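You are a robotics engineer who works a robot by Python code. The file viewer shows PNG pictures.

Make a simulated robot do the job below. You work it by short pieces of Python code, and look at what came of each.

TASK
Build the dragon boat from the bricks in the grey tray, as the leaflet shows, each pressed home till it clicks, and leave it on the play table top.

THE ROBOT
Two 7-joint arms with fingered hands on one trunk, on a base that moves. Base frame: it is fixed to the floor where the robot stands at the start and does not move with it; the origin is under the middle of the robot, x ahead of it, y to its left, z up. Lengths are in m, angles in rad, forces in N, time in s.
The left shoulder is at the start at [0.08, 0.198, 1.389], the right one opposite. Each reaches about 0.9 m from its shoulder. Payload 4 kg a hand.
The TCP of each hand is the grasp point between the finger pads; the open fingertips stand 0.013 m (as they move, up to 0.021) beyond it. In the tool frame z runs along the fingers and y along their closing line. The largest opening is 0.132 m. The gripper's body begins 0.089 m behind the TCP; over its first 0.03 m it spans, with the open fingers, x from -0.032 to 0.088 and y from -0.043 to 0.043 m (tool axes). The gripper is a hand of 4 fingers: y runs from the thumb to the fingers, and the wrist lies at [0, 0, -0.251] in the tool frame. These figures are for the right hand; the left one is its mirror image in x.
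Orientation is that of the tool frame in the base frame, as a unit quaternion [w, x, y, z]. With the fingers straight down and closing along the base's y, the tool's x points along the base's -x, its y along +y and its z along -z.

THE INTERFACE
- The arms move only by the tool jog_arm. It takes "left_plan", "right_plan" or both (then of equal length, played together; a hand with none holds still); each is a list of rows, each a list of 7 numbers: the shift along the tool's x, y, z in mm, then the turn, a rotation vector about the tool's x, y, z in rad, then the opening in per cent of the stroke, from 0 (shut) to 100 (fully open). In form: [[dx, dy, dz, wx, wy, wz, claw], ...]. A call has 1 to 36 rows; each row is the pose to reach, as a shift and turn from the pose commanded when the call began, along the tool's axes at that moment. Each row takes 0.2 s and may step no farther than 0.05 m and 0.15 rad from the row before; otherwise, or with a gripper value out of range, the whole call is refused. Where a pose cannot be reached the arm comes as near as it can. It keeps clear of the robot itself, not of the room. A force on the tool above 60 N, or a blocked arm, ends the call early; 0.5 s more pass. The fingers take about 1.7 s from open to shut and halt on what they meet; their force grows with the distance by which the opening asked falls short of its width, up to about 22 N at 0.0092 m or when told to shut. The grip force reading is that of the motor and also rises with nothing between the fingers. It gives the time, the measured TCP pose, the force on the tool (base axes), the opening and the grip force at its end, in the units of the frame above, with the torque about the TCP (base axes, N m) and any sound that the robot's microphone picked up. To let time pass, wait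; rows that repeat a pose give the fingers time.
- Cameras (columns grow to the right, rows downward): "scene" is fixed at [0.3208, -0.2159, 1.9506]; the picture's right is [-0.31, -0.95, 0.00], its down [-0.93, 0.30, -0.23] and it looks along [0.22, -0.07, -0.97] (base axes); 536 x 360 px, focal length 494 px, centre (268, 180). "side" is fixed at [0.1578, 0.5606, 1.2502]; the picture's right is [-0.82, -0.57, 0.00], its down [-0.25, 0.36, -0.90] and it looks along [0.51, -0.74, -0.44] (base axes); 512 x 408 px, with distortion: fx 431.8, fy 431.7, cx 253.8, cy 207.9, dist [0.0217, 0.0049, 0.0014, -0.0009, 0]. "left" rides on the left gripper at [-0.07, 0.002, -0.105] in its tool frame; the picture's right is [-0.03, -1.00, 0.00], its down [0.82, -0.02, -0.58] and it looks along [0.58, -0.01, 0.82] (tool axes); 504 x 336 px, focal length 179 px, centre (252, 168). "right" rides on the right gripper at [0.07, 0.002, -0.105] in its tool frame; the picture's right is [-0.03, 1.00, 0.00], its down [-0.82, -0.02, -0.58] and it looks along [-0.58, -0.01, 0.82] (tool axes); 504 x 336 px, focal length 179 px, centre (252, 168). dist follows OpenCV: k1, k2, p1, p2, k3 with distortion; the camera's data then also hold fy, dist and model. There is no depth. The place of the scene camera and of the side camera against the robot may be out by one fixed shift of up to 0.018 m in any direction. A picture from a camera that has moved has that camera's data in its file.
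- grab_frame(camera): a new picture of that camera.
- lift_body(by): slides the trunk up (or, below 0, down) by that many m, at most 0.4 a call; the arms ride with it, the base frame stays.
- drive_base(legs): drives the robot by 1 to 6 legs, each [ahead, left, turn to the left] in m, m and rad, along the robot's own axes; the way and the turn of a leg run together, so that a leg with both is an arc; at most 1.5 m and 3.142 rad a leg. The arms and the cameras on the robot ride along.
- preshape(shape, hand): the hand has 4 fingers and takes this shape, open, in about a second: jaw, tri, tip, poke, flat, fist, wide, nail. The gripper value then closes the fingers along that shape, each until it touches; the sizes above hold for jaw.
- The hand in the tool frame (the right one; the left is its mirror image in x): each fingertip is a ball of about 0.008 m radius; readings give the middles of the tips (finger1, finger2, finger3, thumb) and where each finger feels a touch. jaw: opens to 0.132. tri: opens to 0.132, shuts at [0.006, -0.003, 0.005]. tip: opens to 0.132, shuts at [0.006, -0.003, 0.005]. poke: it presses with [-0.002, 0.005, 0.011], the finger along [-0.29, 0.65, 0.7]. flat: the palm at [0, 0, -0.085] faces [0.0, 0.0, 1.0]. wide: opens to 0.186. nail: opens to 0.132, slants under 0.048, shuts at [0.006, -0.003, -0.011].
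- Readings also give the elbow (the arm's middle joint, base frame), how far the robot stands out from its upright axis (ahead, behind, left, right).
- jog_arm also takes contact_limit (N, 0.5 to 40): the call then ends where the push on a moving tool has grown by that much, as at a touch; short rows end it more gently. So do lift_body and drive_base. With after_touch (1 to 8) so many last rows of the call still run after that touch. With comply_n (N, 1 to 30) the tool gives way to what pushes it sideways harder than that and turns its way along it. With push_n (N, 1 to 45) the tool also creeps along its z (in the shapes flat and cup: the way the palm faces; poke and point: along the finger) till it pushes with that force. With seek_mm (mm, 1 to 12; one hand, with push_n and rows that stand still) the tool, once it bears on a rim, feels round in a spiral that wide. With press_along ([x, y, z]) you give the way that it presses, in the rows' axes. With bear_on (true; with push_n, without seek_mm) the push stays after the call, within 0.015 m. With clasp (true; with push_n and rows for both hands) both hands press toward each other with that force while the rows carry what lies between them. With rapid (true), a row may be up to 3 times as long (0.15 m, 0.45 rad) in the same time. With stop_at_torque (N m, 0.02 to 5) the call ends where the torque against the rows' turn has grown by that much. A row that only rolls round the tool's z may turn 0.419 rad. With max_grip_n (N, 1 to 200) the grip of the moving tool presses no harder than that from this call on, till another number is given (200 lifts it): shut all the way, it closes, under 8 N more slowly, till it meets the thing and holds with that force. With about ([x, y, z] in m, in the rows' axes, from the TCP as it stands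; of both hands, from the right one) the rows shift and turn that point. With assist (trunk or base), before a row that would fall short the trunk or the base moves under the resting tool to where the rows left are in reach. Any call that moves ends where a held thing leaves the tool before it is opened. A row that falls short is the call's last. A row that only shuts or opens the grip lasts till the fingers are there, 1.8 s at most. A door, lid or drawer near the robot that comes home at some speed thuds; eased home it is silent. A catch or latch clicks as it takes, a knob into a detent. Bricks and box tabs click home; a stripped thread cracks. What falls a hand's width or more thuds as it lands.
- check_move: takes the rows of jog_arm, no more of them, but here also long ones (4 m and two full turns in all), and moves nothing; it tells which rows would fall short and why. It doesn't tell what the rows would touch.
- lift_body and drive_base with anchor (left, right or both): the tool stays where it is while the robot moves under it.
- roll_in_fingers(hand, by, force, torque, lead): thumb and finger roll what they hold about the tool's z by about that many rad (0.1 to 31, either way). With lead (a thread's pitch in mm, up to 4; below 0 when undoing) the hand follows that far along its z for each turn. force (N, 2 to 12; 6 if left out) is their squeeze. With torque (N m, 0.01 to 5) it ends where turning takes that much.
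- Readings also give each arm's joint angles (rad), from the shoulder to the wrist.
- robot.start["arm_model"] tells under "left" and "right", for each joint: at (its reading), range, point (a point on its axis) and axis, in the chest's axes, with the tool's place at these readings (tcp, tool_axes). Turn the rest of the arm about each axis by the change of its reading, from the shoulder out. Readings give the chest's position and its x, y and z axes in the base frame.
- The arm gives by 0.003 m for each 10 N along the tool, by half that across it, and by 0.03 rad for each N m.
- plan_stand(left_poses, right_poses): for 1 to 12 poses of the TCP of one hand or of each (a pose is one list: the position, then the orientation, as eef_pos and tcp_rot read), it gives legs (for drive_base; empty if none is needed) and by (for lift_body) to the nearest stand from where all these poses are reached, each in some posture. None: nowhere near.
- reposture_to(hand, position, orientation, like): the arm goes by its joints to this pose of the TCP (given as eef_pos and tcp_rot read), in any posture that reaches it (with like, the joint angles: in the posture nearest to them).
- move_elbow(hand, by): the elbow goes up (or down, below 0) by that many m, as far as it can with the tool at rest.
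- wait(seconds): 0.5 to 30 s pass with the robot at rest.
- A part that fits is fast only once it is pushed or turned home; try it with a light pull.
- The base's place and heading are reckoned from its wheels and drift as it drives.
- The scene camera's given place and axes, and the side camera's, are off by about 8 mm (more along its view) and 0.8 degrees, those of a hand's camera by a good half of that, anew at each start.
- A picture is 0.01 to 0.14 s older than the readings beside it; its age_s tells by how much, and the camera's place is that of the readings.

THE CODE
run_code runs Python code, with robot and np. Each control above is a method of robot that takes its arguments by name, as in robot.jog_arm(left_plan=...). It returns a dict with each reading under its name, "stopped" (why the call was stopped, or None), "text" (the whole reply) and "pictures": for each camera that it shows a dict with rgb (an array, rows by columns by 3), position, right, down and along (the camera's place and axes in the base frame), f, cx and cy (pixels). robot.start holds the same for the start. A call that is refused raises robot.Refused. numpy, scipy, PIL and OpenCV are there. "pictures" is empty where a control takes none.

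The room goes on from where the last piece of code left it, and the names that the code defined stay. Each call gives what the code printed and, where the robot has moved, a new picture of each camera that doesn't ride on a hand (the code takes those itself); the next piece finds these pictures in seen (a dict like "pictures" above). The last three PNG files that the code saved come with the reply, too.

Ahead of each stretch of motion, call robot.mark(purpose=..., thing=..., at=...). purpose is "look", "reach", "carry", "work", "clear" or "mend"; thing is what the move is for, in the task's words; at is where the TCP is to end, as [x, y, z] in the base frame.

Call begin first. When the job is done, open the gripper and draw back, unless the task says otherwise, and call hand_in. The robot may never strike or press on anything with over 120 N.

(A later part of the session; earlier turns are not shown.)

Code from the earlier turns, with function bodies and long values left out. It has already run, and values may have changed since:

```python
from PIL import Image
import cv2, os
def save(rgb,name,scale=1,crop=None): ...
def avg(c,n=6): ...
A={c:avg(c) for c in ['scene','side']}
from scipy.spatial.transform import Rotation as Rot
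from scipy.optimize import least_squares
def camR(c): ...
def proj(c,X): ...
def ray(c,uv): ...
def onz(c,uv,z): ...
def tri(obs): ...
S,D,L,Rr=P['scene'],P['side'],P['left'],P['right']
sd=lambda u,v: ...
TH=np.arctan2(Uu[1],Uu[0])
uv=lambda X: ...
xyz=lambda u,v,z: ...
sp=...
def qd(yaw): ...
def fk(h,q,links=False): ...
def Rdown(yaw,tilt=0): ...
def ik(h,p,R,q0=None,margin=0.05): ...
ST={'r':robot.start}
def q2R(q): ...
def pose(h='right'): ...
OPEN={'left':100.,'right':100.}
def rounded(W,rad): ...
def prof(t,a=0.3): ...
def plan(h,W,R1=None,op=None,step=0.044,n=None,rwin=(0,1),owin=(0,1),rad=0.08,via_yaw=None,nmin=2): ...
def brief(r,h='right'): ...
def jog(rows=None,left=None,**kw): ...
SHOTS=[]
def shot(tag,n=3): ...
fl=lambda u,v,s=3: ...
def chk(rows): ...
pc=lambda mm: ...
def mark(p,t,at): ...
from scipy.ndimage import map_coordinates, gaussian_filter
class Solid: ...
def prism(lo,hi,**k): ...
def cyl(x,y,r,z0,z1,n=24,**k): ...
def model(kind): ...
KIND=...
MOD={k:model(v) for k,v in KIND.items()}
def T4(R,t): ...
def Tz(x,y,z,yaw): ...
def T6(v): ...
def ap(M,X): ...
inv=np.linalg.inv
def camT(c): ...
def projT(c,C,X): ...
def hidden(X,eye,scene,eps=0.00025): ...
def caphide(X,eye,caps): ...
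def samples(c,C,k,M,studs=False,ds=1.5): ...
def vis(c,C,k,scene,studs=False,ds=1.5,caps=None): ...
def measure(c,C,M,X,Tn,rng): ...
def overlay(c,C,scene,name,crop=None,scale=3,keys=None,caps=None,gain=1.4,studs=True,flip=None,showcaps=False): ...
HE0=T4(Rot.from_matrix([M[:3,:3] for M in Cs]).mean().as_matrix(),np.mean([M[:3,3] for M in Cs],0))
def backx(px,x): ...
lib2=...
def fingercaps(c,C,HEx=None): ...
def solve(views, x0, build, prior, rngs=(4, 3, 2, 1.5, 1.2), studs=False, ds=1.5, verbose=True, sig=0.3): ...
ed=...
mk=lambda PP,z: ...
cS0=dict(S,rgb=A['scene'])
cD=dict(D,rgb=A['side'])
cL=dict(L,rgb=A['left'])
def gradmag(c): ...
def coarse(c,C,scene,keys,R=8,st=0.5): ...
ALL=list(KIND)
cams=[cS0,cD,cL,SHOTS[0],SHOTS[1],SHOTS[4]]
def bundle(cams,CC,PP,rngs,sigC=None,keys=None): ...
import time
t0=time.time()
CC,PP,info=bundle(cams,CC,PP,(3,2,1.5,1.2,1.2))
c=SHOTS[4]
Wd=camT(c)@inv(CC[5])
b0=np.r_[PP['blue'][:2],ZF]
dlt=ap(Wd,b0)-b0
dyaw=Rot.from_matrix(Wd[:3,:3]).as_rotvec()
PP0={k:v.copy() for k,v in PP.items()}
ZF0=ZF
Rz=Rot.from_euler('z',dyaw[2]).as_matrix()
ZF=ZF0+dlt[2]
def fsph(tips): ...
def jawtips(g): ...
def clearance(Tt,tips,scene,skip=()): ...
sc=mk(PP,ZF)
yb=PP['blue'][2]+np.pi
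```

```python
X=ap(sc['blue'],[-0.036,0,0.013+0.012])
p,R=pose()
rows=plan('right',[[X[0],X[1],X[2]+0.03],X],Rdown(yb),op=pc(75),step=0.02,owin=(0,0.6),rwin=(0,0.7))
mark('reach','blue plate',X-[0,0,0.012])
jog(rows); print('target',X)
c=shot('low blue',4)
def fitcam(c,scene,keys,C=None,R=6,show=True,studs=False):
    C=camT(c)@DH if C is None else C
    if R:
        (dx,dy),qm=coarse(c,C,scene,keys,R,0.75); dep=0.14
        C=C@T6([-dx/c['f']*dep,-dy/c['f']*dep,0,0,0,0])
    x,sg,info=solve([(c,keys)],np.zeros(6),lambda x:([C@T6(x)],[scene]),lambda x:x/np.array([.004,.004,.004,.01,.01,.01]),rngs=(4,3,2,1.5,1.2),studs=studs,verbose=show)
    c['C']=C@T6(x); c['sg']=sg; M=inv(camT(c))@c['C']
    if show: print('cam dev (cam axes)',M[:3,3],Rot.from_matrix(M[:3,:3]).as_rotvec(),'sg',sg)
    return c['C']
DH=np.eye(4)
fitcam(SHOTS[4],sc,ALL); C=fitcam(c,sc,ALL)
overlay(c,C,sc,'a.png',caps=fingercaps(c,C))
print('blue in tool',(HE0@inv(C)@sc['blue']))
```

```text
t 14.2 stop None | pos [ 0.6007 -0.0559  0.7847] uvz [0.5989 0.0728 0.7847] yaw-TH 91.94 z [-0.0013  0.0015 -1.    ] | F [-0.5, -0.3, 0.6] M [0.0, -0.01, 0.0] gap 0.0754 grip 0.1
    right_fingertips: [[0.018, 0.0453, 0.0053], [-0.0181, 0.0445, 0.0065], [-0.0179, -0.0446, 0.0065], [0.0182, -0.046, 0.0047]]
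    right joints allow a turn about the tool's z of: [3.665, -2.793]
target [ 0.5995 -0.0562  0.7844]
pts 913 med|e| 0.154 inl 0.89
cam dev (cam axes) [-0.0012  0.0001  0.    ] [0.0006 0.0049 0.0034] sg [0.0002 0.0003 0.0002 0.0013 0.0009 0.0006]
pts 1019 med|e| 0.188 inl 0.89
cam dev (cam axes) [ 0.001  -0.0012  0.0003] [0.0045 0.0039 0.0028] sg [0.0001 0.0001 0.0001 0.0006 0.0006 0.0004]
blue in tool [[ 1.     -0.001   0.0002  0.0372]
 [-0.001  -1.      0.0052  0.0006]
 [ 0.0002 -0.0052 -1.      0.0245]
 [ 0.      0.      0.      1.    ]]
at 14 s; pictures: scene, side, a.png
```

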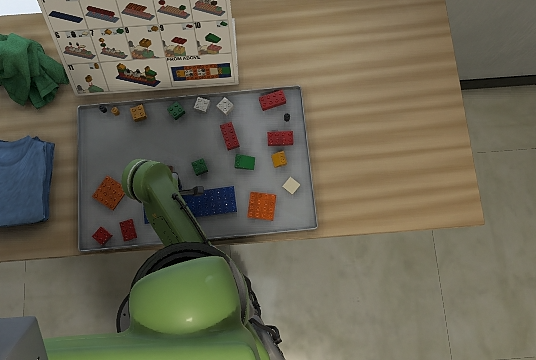

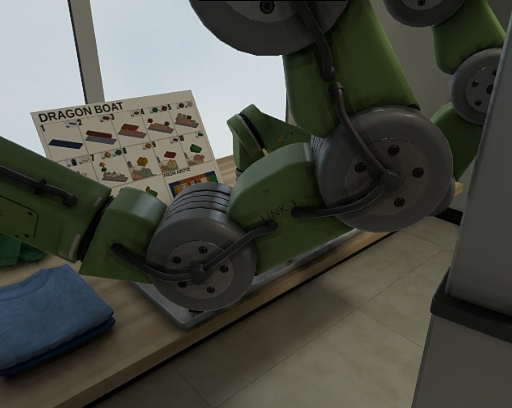

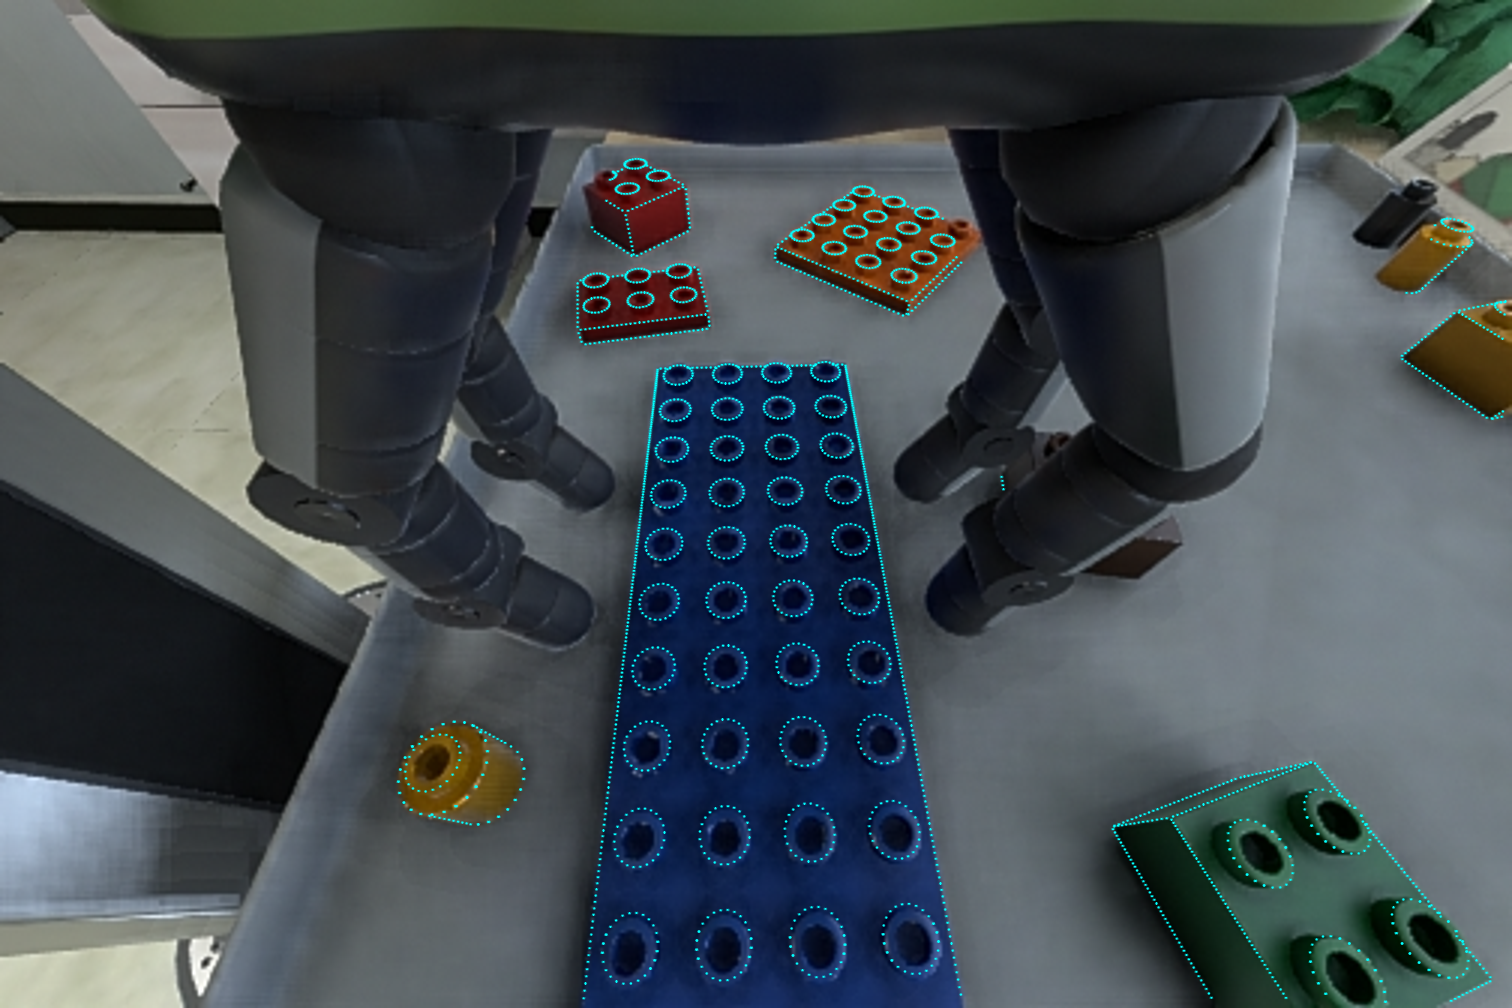

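```python
o=OPEN['right']
rows=[[0,0.3,z,0,0,0,o] for z in (3,6,8,9,10,11,12,13,14,15,16)]
r=jog(rows,contact_limit=2.5)
c=shot('touch blue',4); C=fitcam(c,sc,ALL,R=0)
print('blue in tool',(HE0@inv(C)@sc['blue']))
```

```text
t 17.2 stop stopped in row 11 (right hand): the force on the tool changed by as much as was asked; the commanded pose now lies on the row's line, as far along as the tool got | pos [ 0.6012 -0.0562  0.7787] uvz [0.5994 0.0726 0.7787] yaw-TH 92.10 z [ 0.0007  0.0085 -1.    ] | F [-0.6, 0.1, 5.1] M [-0.04, 0.02, -0.01] gap 0.076 grip 0.0
    right_fingertips: [[0.0179, 0.0462, 0.005], [-0.018, 0.0454, 0.0057], [-0.0183, -0.0458, 0.0046], [0.0182, -0.046, 0.0047]]
    right joints allow a turn about the tool's z of: [3.665, -2.793]
    stopped in row 11 (right hand): the force on the tool changed by as much as was asked; the commanded pose now lies on the row's line, as far along as the tool got
pts 1033 med|e| 0.189 inl 0.86
cam dev (cam axes) [ 0.0005 -0.0005  0.0011] [0.0032 0.0038 0.0016] sg [0.0001 0.0001 0.0001 0.0006 0.0005 0.0004]
blue in tool [[ 1.      0.0026 -0.0047  0.0375]
 [ 0.0026 -1.      0.006   0.0015]
 [-0.0047 -0.006  -1.      0.0177]
 [ 0.      0.      0.      1.    ]]
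at 17 s; pictures: scene, side
```

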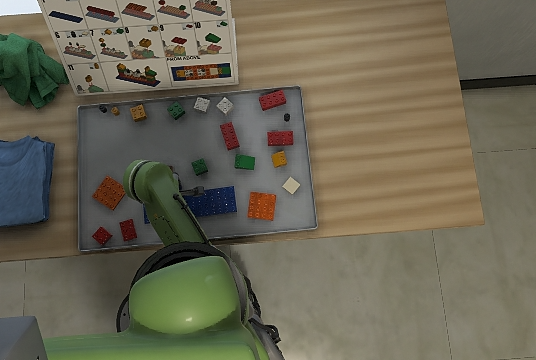

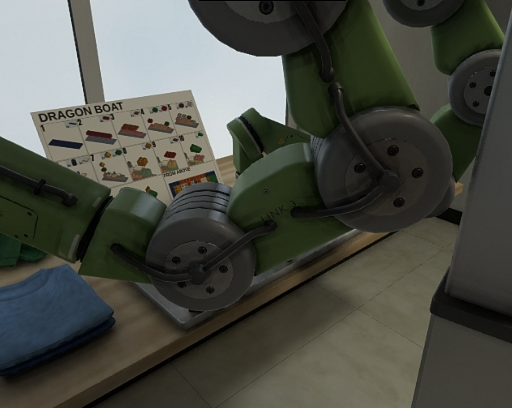

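```python
im=overlay(c,C,sc,None,(140,90,380,220),6,keys=['blue'],caps=fingercaps(c,C),studs=False,gain=1.8,flip=False).copy()
def tipcirc(c,HE,im,crop,scale,col=(255,0,255)):
    for t in c['tips']:
        t=np.array(t); e=HE[:3,3]; d=t-e; Ln=np.linalg.norm(d); d/=Ln; a=np.cross(d,[0,1,0.01]); a/=np.linalg.norm(a); b=np.cross(d,a)
        th=np.linspace(0,2*np.pi,40); X=t+0.008*(np.outer(np.cos(th),a)+np.outer(np.sin(th),b))
        for q in (projT(c,HE,X)-crop[:2])*scale-0.5: cv2.circle(im,(int(round(q[0])),int(round(q[1]))),1,col,-1)
tipcirc(c,HE0,im,(140,90,380,220),6); Image.fromarray(im[::-1,::-1]).save('a.png')
print(r['text'])
```

```text
clock: 17.2
left_eef_pos: [0.6425, 0.4592, 0.9015]
left_tcp_rot: [0.0, -0.43, 0.903, 0.001]
left_force: [-0.4, 0.8, -0.9]
left_moment: [-0.02, 0.0, -0.01]
left_finger_gap: 0.1317
left_finger_force: 0.0
left_shape: jaw
left_fingertips: [[-0.0179, 0.0735, 0.0052], [0.0179, 0.0732, 0.0042], [0.0179, -0.0738, 0.0055], [-0.0181, -0.0745, 0.0055]]
left_joint angles: [0.567, -0.569, 1.381, 1.25, 1.866, 2.841, -2.519]
left_elbow: [0.3985, 0.304, 1.0408]
right_eef_pos: [0.6012, -0.0562, 0.7787]
right_tcp_rot: [0.003, -0.642, 0.767, 0.003]
right_force: [-0.6, 0.1, 5.1]
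right_moment: [-0.04, 0.02, -0.01]
right_finger_gap: 0.076
right_finger_force: 0.0
right_shape: jaw
right_fingertips: [[0.0179, 0.0462, 0.005], [-0.018, 0.0454, 0.0057], [-0.0183, -0.0458, 0.0046], [0.0182, -0.046, 0.0047]]
right_joint angles: [-0.25, -0.665, 0.808, 1.71, 2.274, 2.349, -0.454]
right_elbow: [0.3045, -0.1275, 0.9785]
right joints allow a turn about the tool's z of: [3.665, -2.793]
trunk travel left (down, up): [-0.683, 0.157]
robot x, y, heading: [0.2709, 0.0768, -0.006]
stands out: [0.452, 0.275, 0.464, 0.288]
chest position: [0.2712, 0.079, 1.2722]
chest axes: [[1.0, -0.007, -0.001], [0.007, 1.0, -0.0006], [0.001, 0.0006, 1.0]]
stopped in row 11 (right hand): the force on the tool changed by as much as was asked; the commanded pose now lies on the row's line, as far along as the tool got
at 17 s; pictures: a.png
```

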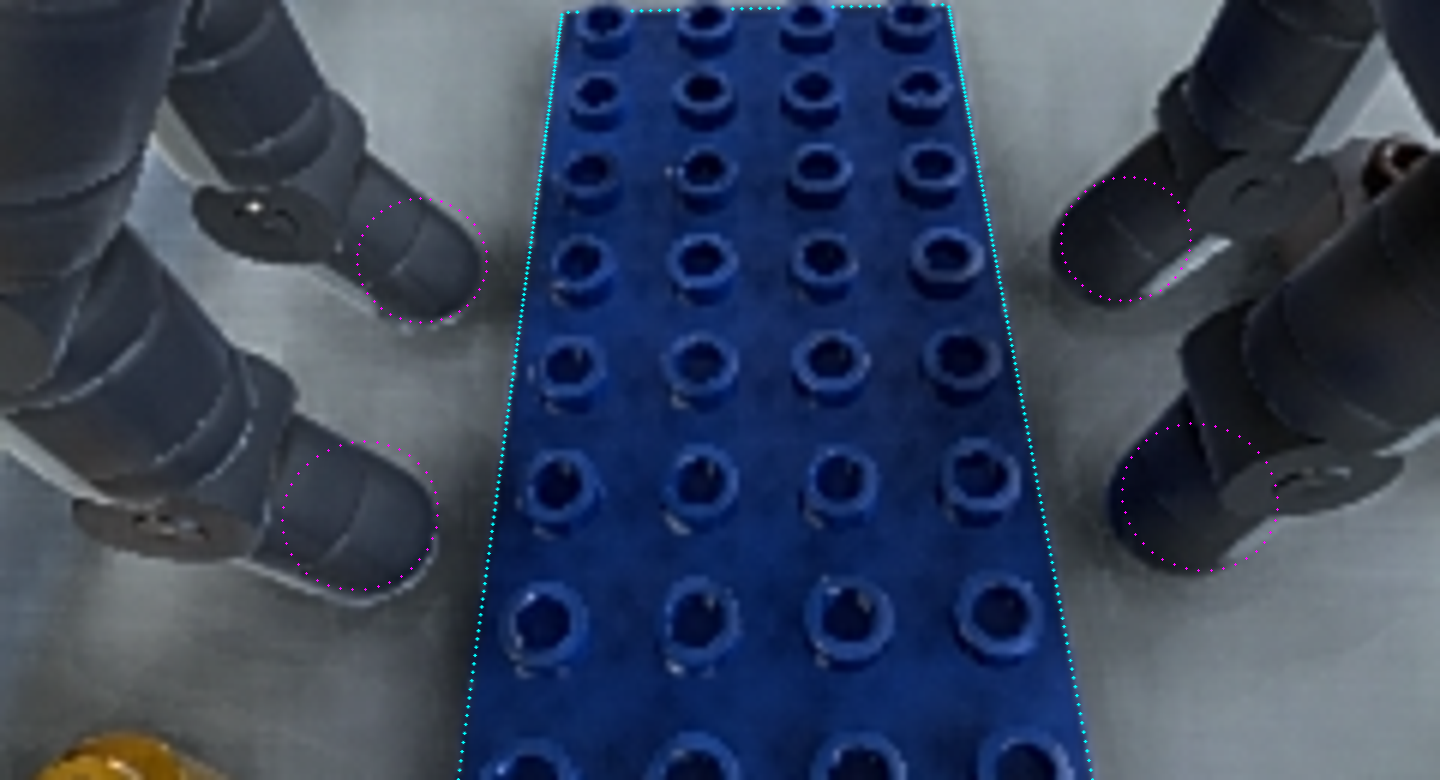

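```python
r=robot.wait(seconds=0.5); ST['r']=r; brief(r); print(r['right_joint angles'],r['chest position'])
c=shot('touch blue2',4); C=fitcam(c,sc,ALL,R=0)
print('blue in tool',(HE0@inv(C)@sc['blue']))
```

```text
t 17.7 stop None | pos [ 0.5995 -0.055   0.7793] uvz [0.5975 0.0734 0.7793] yaw-TH 92.10 z [-0.001   0.0044 -1.    ] | F [-0.1, 0.1, 3.5] M [-0.05, 0.02, 0.02] gap 0.076 grip 0.1
    right_mean force: [0.25, 0.03, 3.54]
    right_fingertips: [[0.0179, 0.0462, 0.005], [-0.018, 0.0454, 0.0057], [-0.0183, -0.0458, 0.0046], [0.0182, -0.046, 0.0047]]
[-0.25, -0.667, 0.806, 1.712, 2.274, 2.347, -0.452] [0.271, 0.0789, 1.2724]
pts 1025 med|e| 0.185 inl 0.90
cam dev (cam axes) [ 0.0004 -0.0016  0.0025] [0.0035 0.0043 0.0012] sg [0.0001 0.0001 0.0001 0.0006 0.0005 0.0004]
blue in tool [[ 1.      0.0023 -0.0038  0.0371]
 [ 0.0023 -1.      0.0058  0.0004]
 [-0.0038 -0.0058 -1.      0.0178]
 [ 0.      0.      0.      1.    ]]
at 18 s; pictures: scene, side
```

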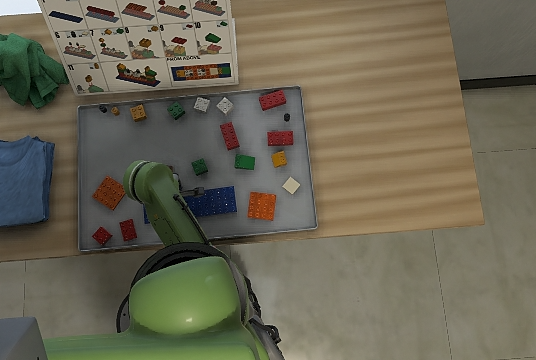

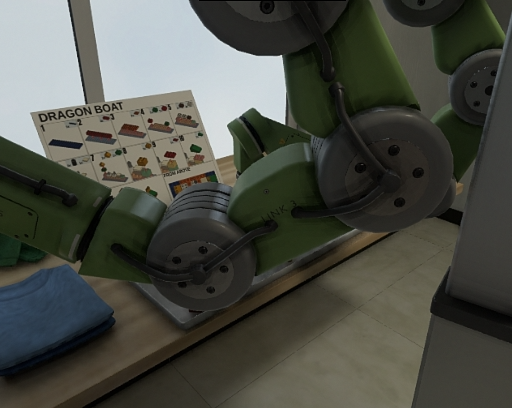

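```python
o=OPEN['right']
rows=[[0,0,0,0,0,0,o]]*3+[[0,0,0,0,0,0,pc(66)],[0,0,0,0,0,0,pc(50)],[0,0,0,0,0,0,pc(50)]]
r=jog(rows,push_n=4,max_grip_n=14)
c=shot('grip blue',4); C=fitcam(c,sc,ALL,R=0)
print('blue in tool',(HE0@inv(C)@sc['blue']))
im=overlay(c,C,sc,None,(140,90,380,220),6,keys=['blue'],caps=fingercaps(c,C),studs=False,gain=1.8,flip=False).copy()
tipcirc(c,HE0,im,(140,90,380,220),6); Image.fromarray(im[::-1,::-1]).save('a.png')
```

```text
t 20.4 stop None | pos [ 0.5992 -0.0558  0.784 ] uvz [0.5974 0.0725 0.784 ] yaw-TH 92.02 z [ 0.0102  0.0033 -0.9999] | F [1.4, -2.9, 10.1] M [0.04, 0.03, -0.01] gap 0.0465 grip 5.0
    right_mean force: [0.39, -0.4, 6.2]
    right_fingertips: [[0.0173, 0.027, 0.0037], [-0.0183, 0.0269, 0.0038], [-0.0184, -0.031, 0.0038], [0.0192, -0.0291, 0.0044]]
    right_touch: [[0.0139, 0.0266, 0.0137], [-0.0198, 0.0259, 0.0125], [-0.018, -0.031, 0.0134], -]
    right joints allow a turn about the tool's z of: [3.665, -2.793]
pts 793 med|e| 0.280 inl 0.77
cam dev (cam axes) [ 0.0006 -0.0003  0.0012] [0.0032 0.0043 0.0027] sg [0.0001 0.0001 0.0001 0.0007 0.0006 0.0004]
blue in tool [[ 1.      0.0013 -0.0042  0.0373]
 [ 0.0012 -1.     -0.0064  0.0011]
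 [-0.0042  0.0063 -1.      0.024 ]
 [ 0.      0.      0.      1.    ]]
at 20 s; pictures: scene, side, a.png
```

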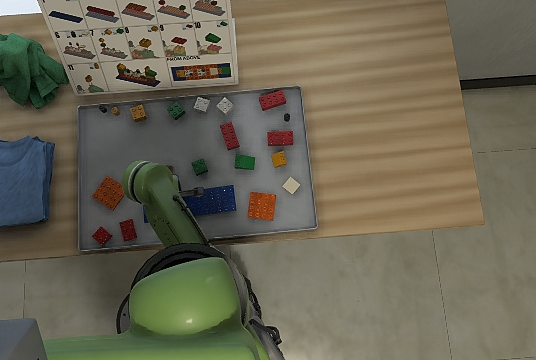

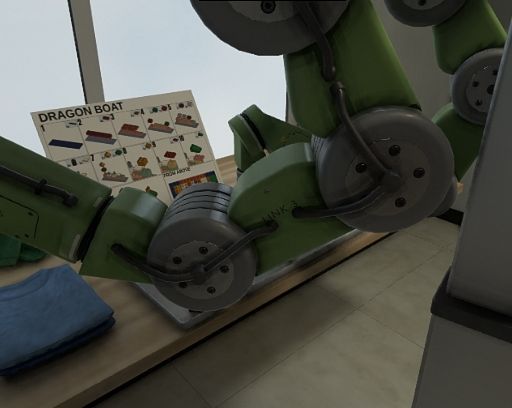

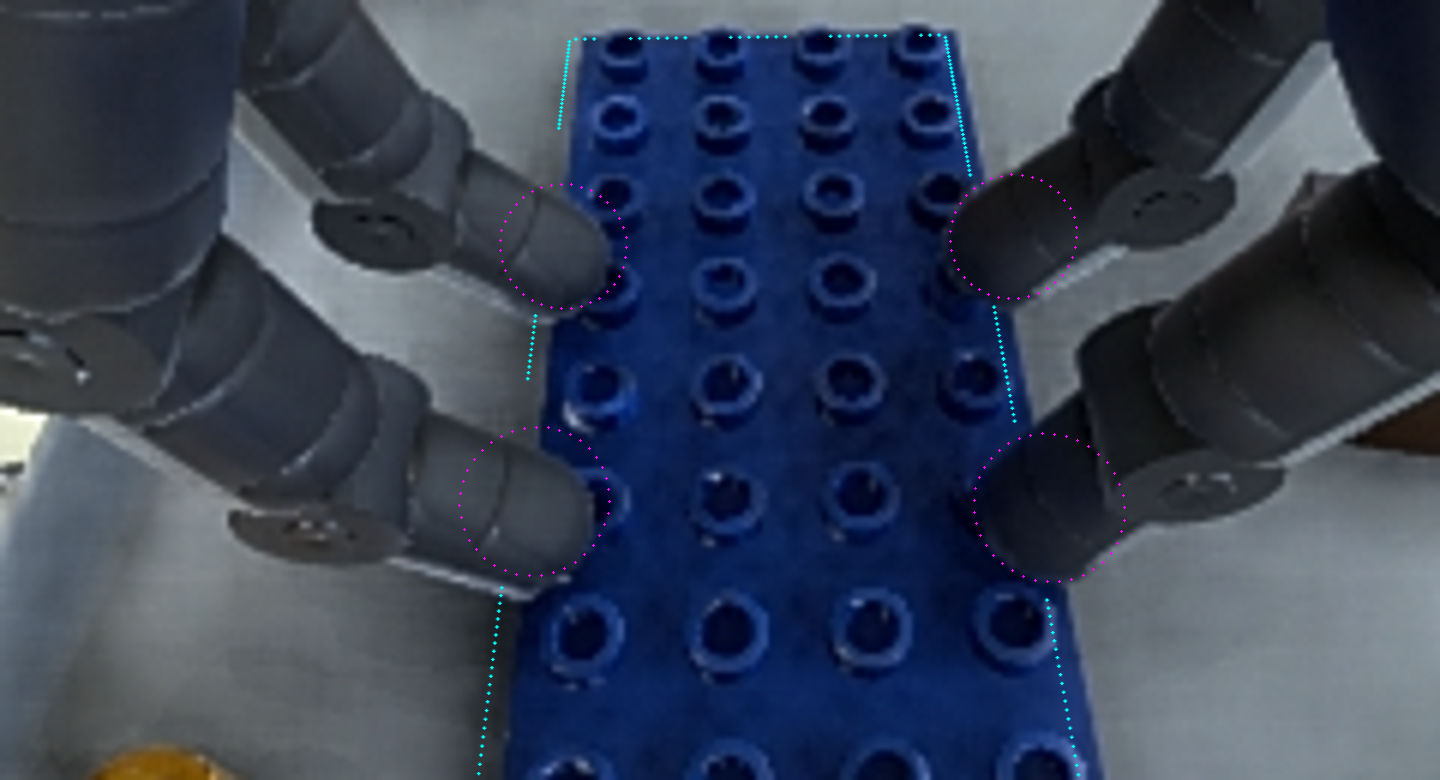

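```python
def tipfit(shots,x0=None,show=True):
    x=np.zeros(7) if x0 is None else x0.copy()
    for rng in (3,2,1.5,1.2):
        obs=[]
        HE=HE0@T6(x[:6]); rad=0.008+x[6]
        for si,c in enumerate(shots):
            for i,t in enumerate(c['tips']):
                t=np.array(t); sy=1 if i<2 else -1; ay=abs(t[1]); th=np.interp(ay,[0.028,0.045,0.05,0.074],np.radians([55,38,30,5]))
                dv=np.array([0,-sy*np.sin(th),np.cos(th)]); d=t-HE[:3,3]; Ln=np.linalg.norm(d); d/=Ln
                a=dv-d*(dv@d); a/=np.linalg.norm(a); b=np.cross(d,a); 
                if b[1]*sy>0: b=-b
                ph=np.radians(np.linspace(-25,85,14)); U=np.outer(np.cos(ph),a)+np.outer(np.sin(ph),b); Tn=-np.outer(np.sin(ph),a)+np.outer(np.cos(ph),b)
                q,n,w=measure(c,HE,np.eye(4),t+U*rad*(1+0.5*(rad/Ln)**2),Tn,rng); obs.append((c,t,U,q,n,w,Ln))
        def f(x):
            HE=HE0@T6(x[:6]); rad=0.008+x[6]
            return np.r_[np.concatenate([((projT(c,HE,t+U*rad)-q)*n).sum(1)*w/1.5 for c,t,U,q,n,w,Ln in obs]),x/np.array([.003]*3+[.006]*3+[.001])]
        s=least_squares(f,x,loss='soft_l1',f_scale=0.6,x_scale=1e-3); x=s.x
    if show: print(x,np.sqrt(np.diag(np.linalg.inv(s.jac.T@s.jac))),np.median(np.abs(s.fun))*1.5)
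    return x
for idx in ([0,1],[2,3],[4],[5,6],[0,1,2,3,4,5,6]):
    x=tipfit([SHOTS[i] for i in idx]); HE=HE0@T6(x[:6]); print('  a point seen at the TCP lies at',ap(HE@inv(HE0),[0,0,0.005]))
c=SHOTS[-1]
save(np.clip(c['rgb']*2,0,255)[::-1,::-1],'a.png',12,(120,135,250,225))
save(np.clip(SHOTS[6]['rgb']*2,0,255)[::-1,::-1],'b.png',12,(100,135,230,225))
save(np.clip(A['side']*2,0,255),'c.png',10,(120,70,250,165))
```

```text
[-0.001   0.0012 -0.0006  0.0009  0.0004  0.01    0.0005] [0.0009 0.0008 0.0012 0.0056 0.0055 0.003  0.0005] 0.2880902539625778
  a point seen at the TCP lies at [-0.0005 -0.0009  0.0039]
[-0.0007  0.0007 -0.0002  0.0004  0.0003  0.008   0.0009] [0.0009 0.0008 0.0012 0.0054 0.0054 0.0028 0.0005] 0.30982110444155564
  a point seen at the TCP lies at [-0.0004 -0.0006  0.0045]
[-0.0007  0.0014 -0.0003 -0.0008 -0.003   0.0046 -0.0004] [0.0012 0.0008 0.0017 0.0059 0.0078 0.0052 0.0005] 0.22096495187843845
  a point seen at the TCP lies at [-0.001  -0.001   0.0039]
[-0.0011  0.0014 -0.0005  0.0027 -0.0006  0.0041  0.0001] [0.0008 0.001  0.0014 0.0078 0.0058 0.0043 0.0003] 0.25388026425670035
  a point seen at the TCP lies at [-0.0006 -0.0011  0.004 ]
[-0.0023  0.002  -0.0023  0.0037  0.0084  0.0113 -0.0002] [0.0009 0.0009 0.0006 0.0065 0.0055 0.0019 0.0002] 0.3343619151561661
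  a point seen at the TCP lies at [ 0.0002 -0.0012  0.0023]
at 20 s; pictures: a.png, b.png, c.png
```

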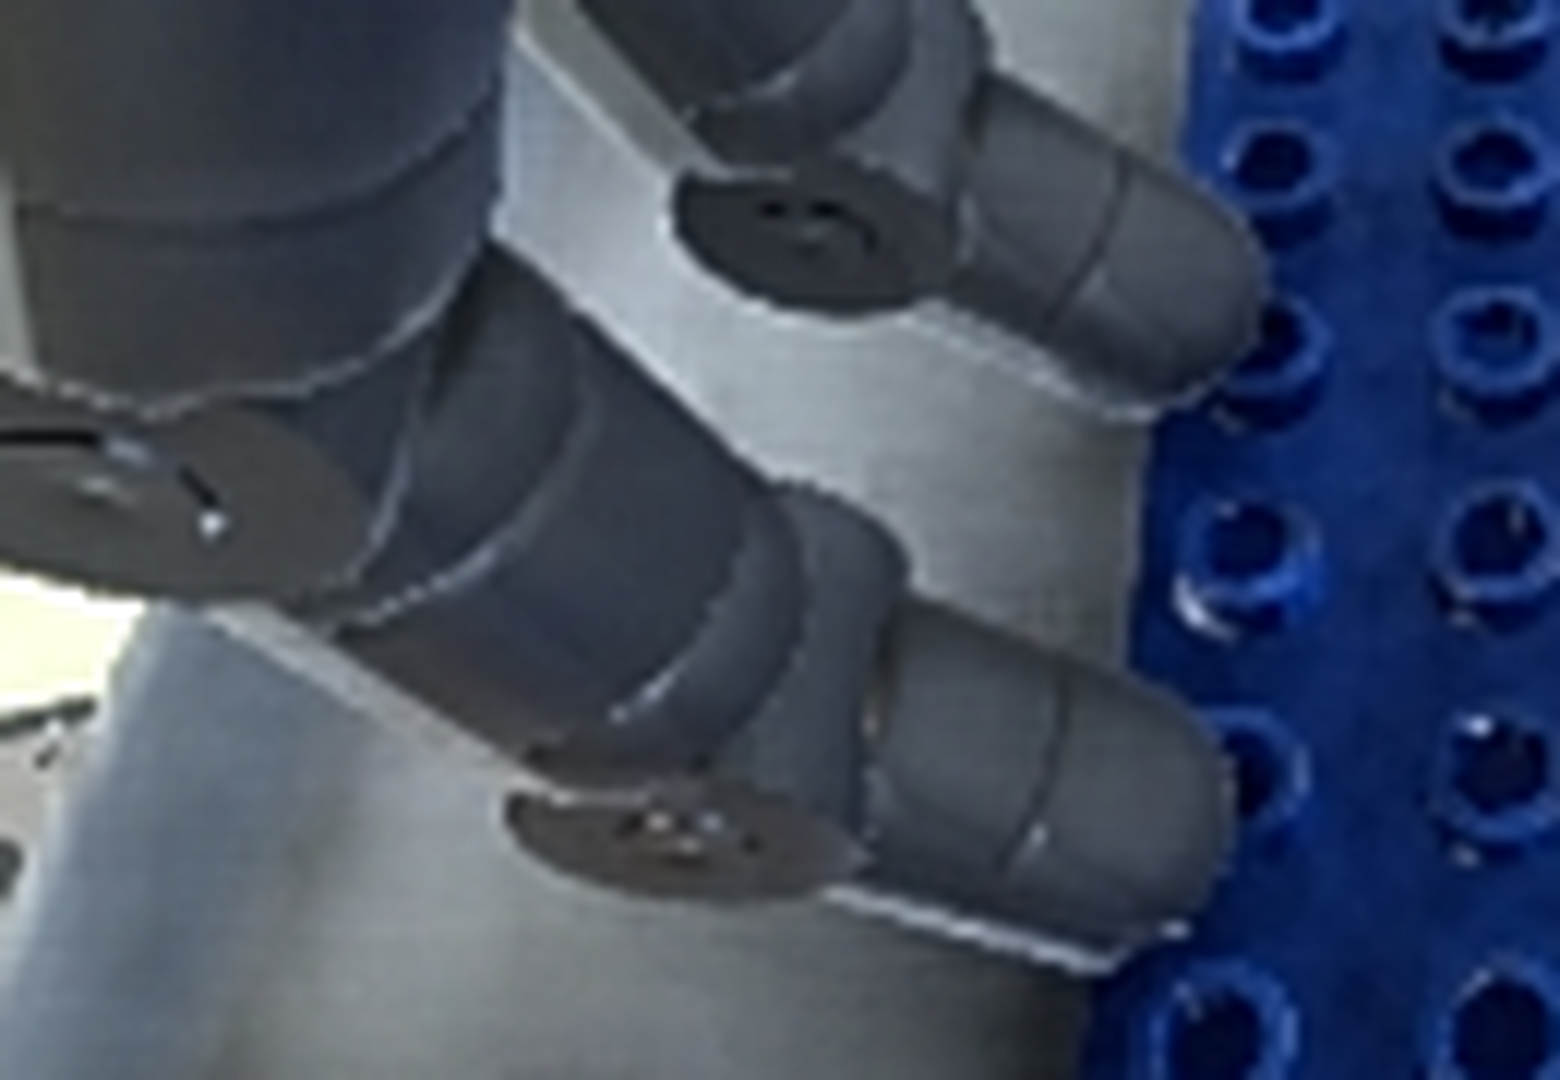

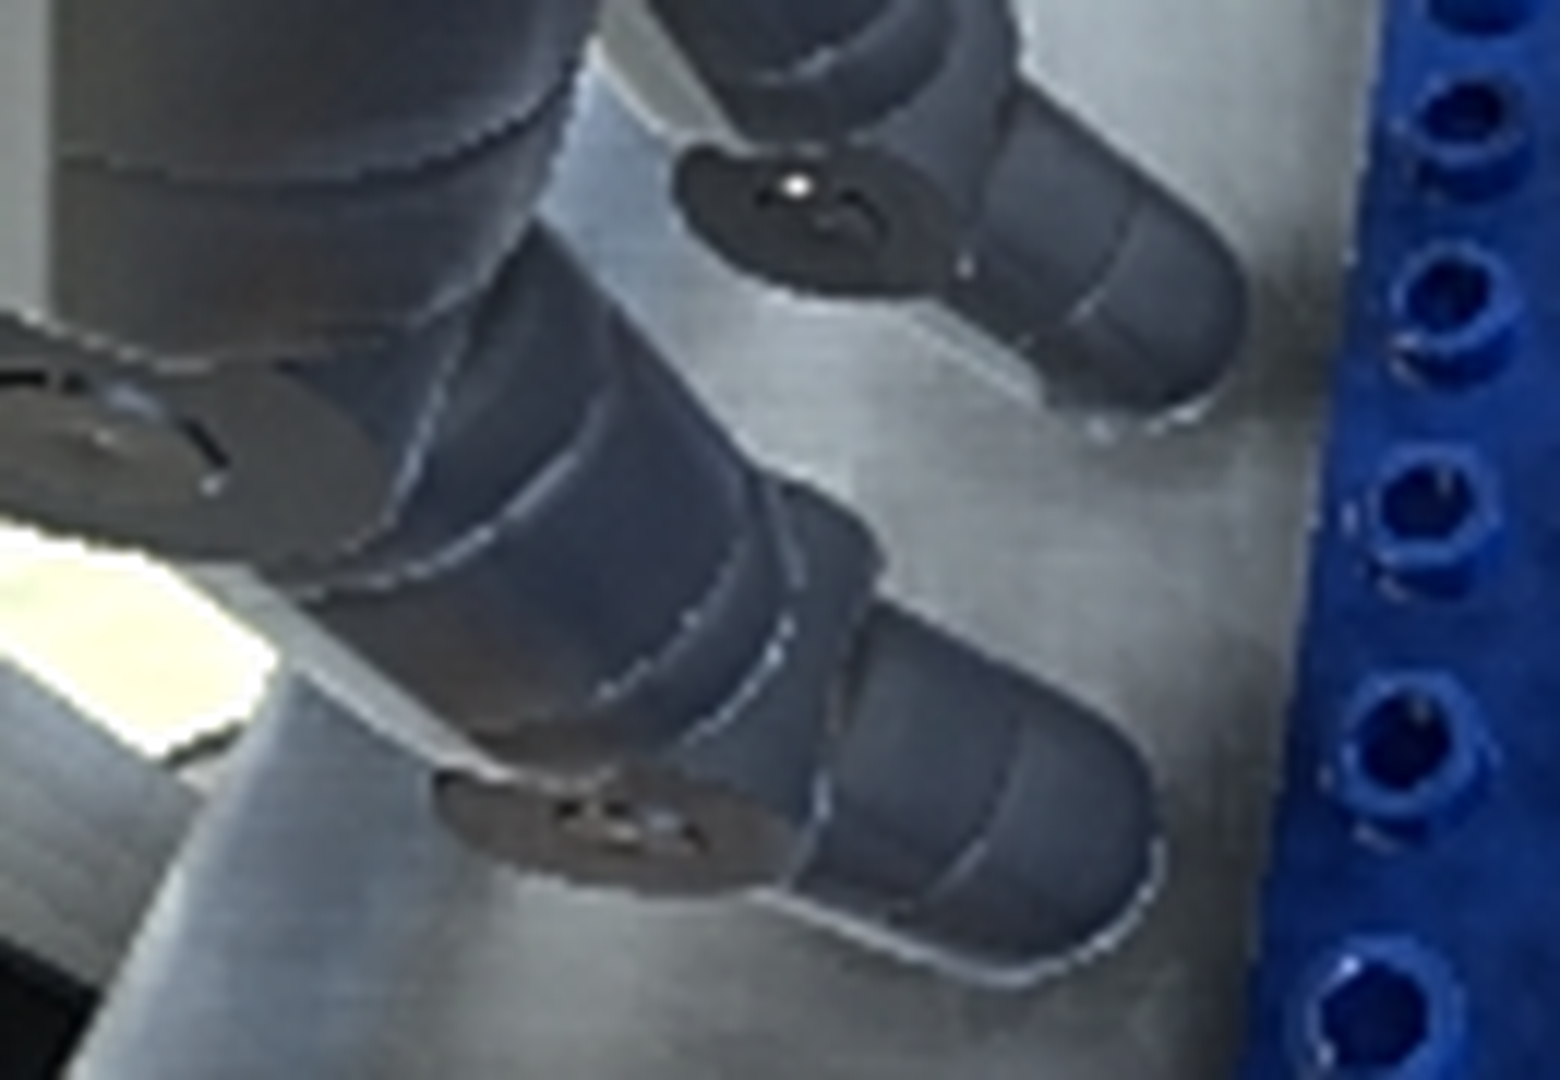

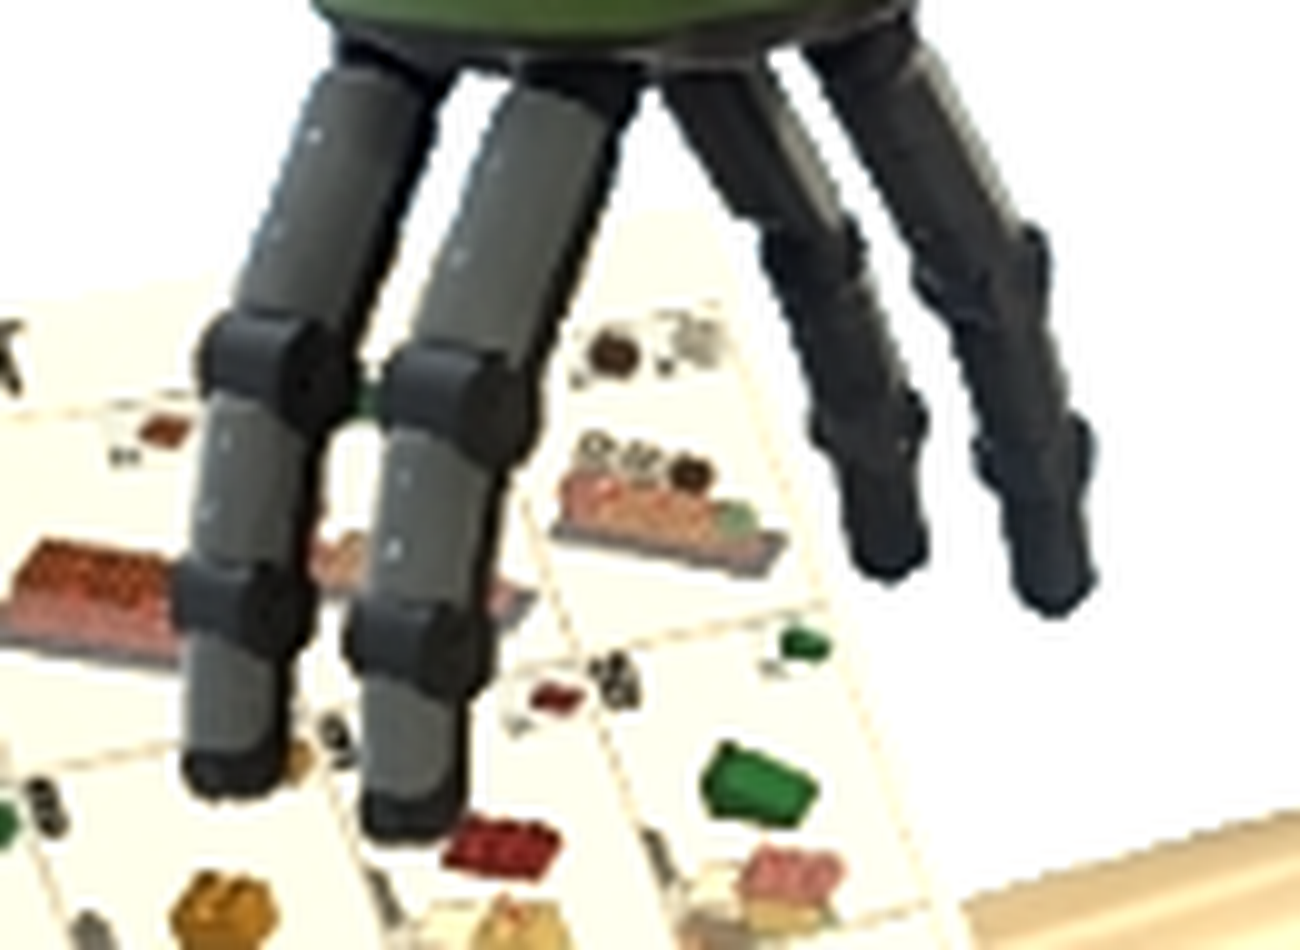

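```python
def tipview(c,name='a.png',scene=None,C=None,keys=None,crop=(140,90,380,220),HEx=None,studs=False,gain=1.8,scale=6):
    HEx=HE if HEx is None else HEx
    im=overlay(c,C,scene or {},None,crop,scale,keys=keys,caps=fingercaps(c,C) if C is not None else None,studs=studs,gain=gain,flip=False).copy()
    tipcirc(c,HEx,im,crop,scale); Image.fromarray(im[::-1,::-1]).save(name)
HE=HE0@T6([-0.0012,0.0014,-0.0008,0.001,0.0,0.008])
mark('mend','blue plate',pose()[0])
r=jog([[0,0,0,0,0,0,pc(38)]]*3,max_grip_n=10)
c=shot('grip blue 2',4); C=fitcam(c,sc,[k for k in ALL if k!='blue'],R=0)
print('blue in tool',(HE@inv(C)@sc['blue']))
tipview(c)
```

```text
t 21.6 stop stopped in row 3 (right hand): the held thing left the tool; the commanded pose is now the measured one | pos [ 0.5993 -0.056   0.7843] uvz [0.5975 0.0724 0.7843] yaw-TH 92.34 z [-0.0003  0.0128 -0.9999] | F [0.3, -0.9, 5.0] M [0.07, 0.15, 0.0] gap 0.0373 grip 0.1
    right_mean force: [-0.36, -2.57, 13.92]
    right_fingertips: [[0.0185, 0.0264, 0.0059], [-0.0184, 0.026, 0.0046], [-0.0176, -0.0265, 0.0057], [0.0184, -0.0266, 0.0048]]
    right joints allow a turn about the tool's z of: [3.665, -2.793]
    stopped in row 3 (right hand): the held thing left the tool; the commanded pose is now the measured one
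pts 724 med|e| 0.231 inl 0.81
cam dev (cam axes) [ 0.0009 -0.0002  0.0016] [0.0075 0.0036 0.0019] sg [0.0001 0.0001 0.0001 0.0007 0.0006 0.0004]
blue in tool [[ 0.9999  0.0098 -0.0074  0.0369]
 [ 0.0098 -0.9999  0.0027  0.    ]
 [-0.0074 -0.0028 -1.      0.0231]
 [ 0.      0.      0.      1.    ]]
at 22 s; pictures: scene, side, a.png
```

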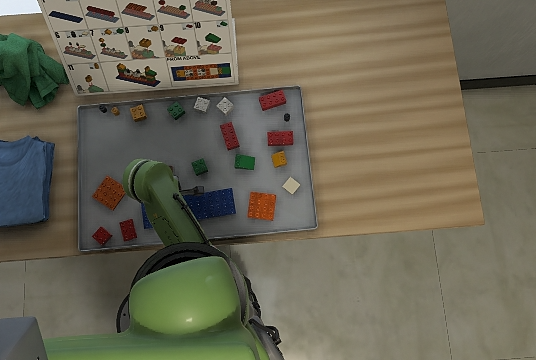

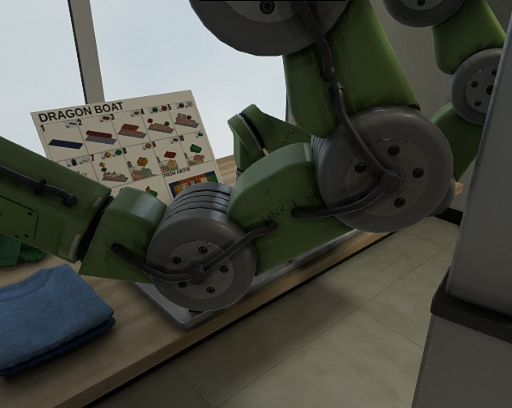

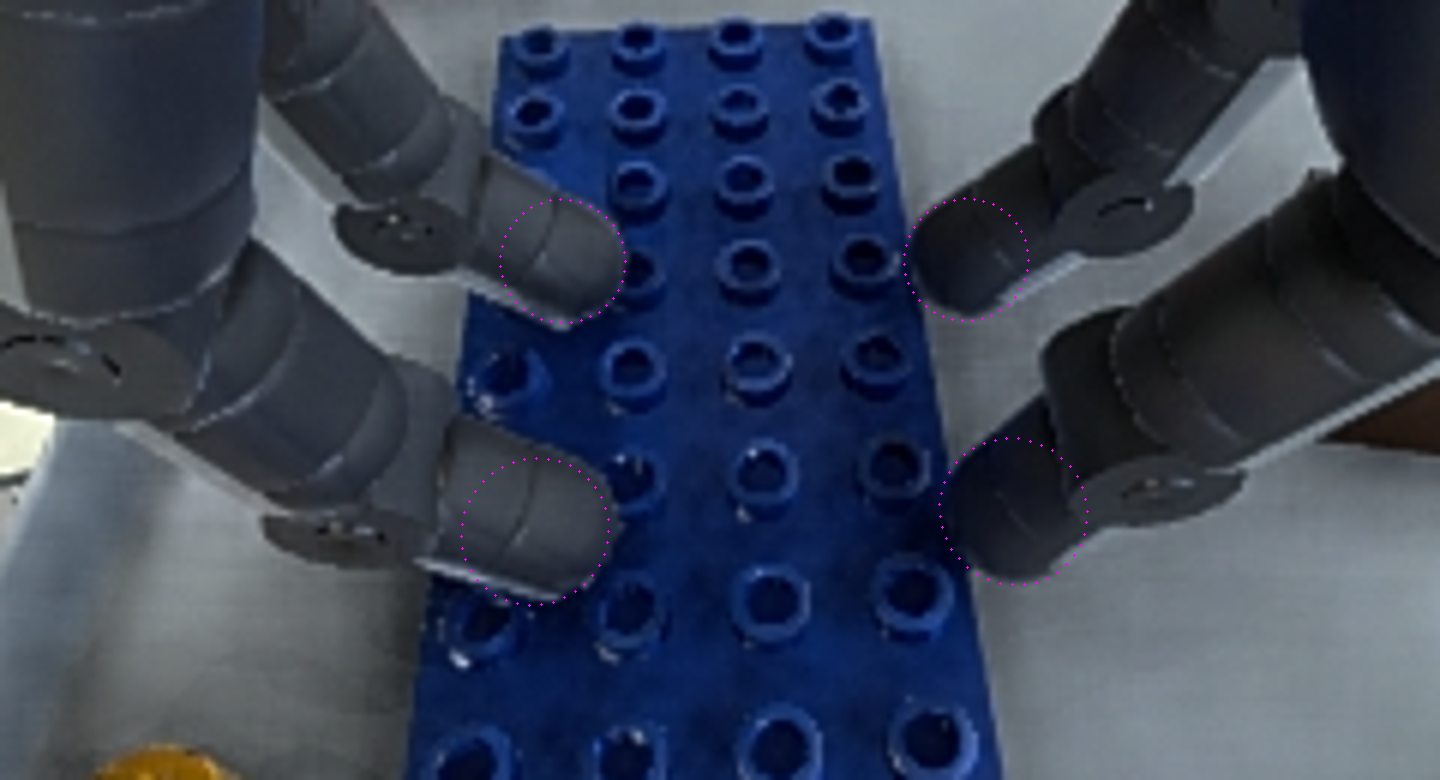

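```python
def fitpart(c,C,scene,k,R=0,dof=(0,1,5),sig=None,studs=False,show=True,rngs=(4,3,2,1.5,1.2)):
    M0=scene[k].copy()
    if R:
        (dx,dy),qm=coarse(c,C,scene,[k],R,0.75); z=M0[2,3]+0.008; cc=dict(c,position=C[:3,3],right=C[:3,0],down=C[:3,1],along=C[:3,2])
        M0[:3,3]+=onz(cc,qm+[dx,dy],z)[0]-onz(cc,qm,z)[0]
    sig=np.array([.005,.005,.002,.03,.03,.08])[list(dof)] if sig is None else np.array(sig)
    def ex(x):
        v=np.zeros(6); v[list(dof)]=x; return M0@T6(v)
    x,sg,info=solve([(c,[k])],np.zeros(len(dof)),lambda x:([C],[{**scene,k:ex(x)}]),lambda x:x/sig,rngs=rngs,studs=studs,verbose=show)
    M=ex(x)
    if show:
        d=inv(scene[k])@M; print(k,'moved',d[:3,3]*1000,np.degrees(Rot.from_matrix(d[:3,:3]).as_rotvec()),'sg',sg)
    return M
sc['blue']=fitpart(c,C,sc,'blue',R=20)
B=HE@inv(C)@sc['blue']; print(B)
overlay(c,C,sc,'a.png',(60,0,440,280),3.5,caps=fingercaps(c,C))
Tt=C@inv(HE)
for dx in (0,-0.004,-0.008):
    M=sc['blue']@T6([-0.037+dx,0,0.013,0,0,0]); print(dx,clearance(T4(Rdown(np.arctan2(M[1,0],M[0,0])+np.pi),M[:3,3]),jawtips(0.069),sc,['blue']))
```

```text
pts 244 med|e| 0.116 inl 1.00
blue moved [-4.1662 -8.6218  0.    ] [0.     0.     2.0472] sg [0.0003 0.     0.0011]
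[[ 0.9996 -0.026  -0.0074  0.0326]
 [-0.0259 -0.9997  0.0027  0.0086]
 [-0.0075 -0.0025 -1.      0.0232]
 [ 0.      0.      0.      1.    ]]
0 [('yround2', np.float64(16.0)), ('brown', np.float64(20.0)), ('green2', np.float64(46.7))]
-0.004 [('brown', np.float64(18.8)), ('yround2', np.float64(19.9)), ('green2', np.float64(50.2))]
-0.008 [('brown', np.float64(18.2)), ('yround2', np.float64(23.8)), ('green2', np.float64(53.8))]
at 22 s; pictures: a.png
```

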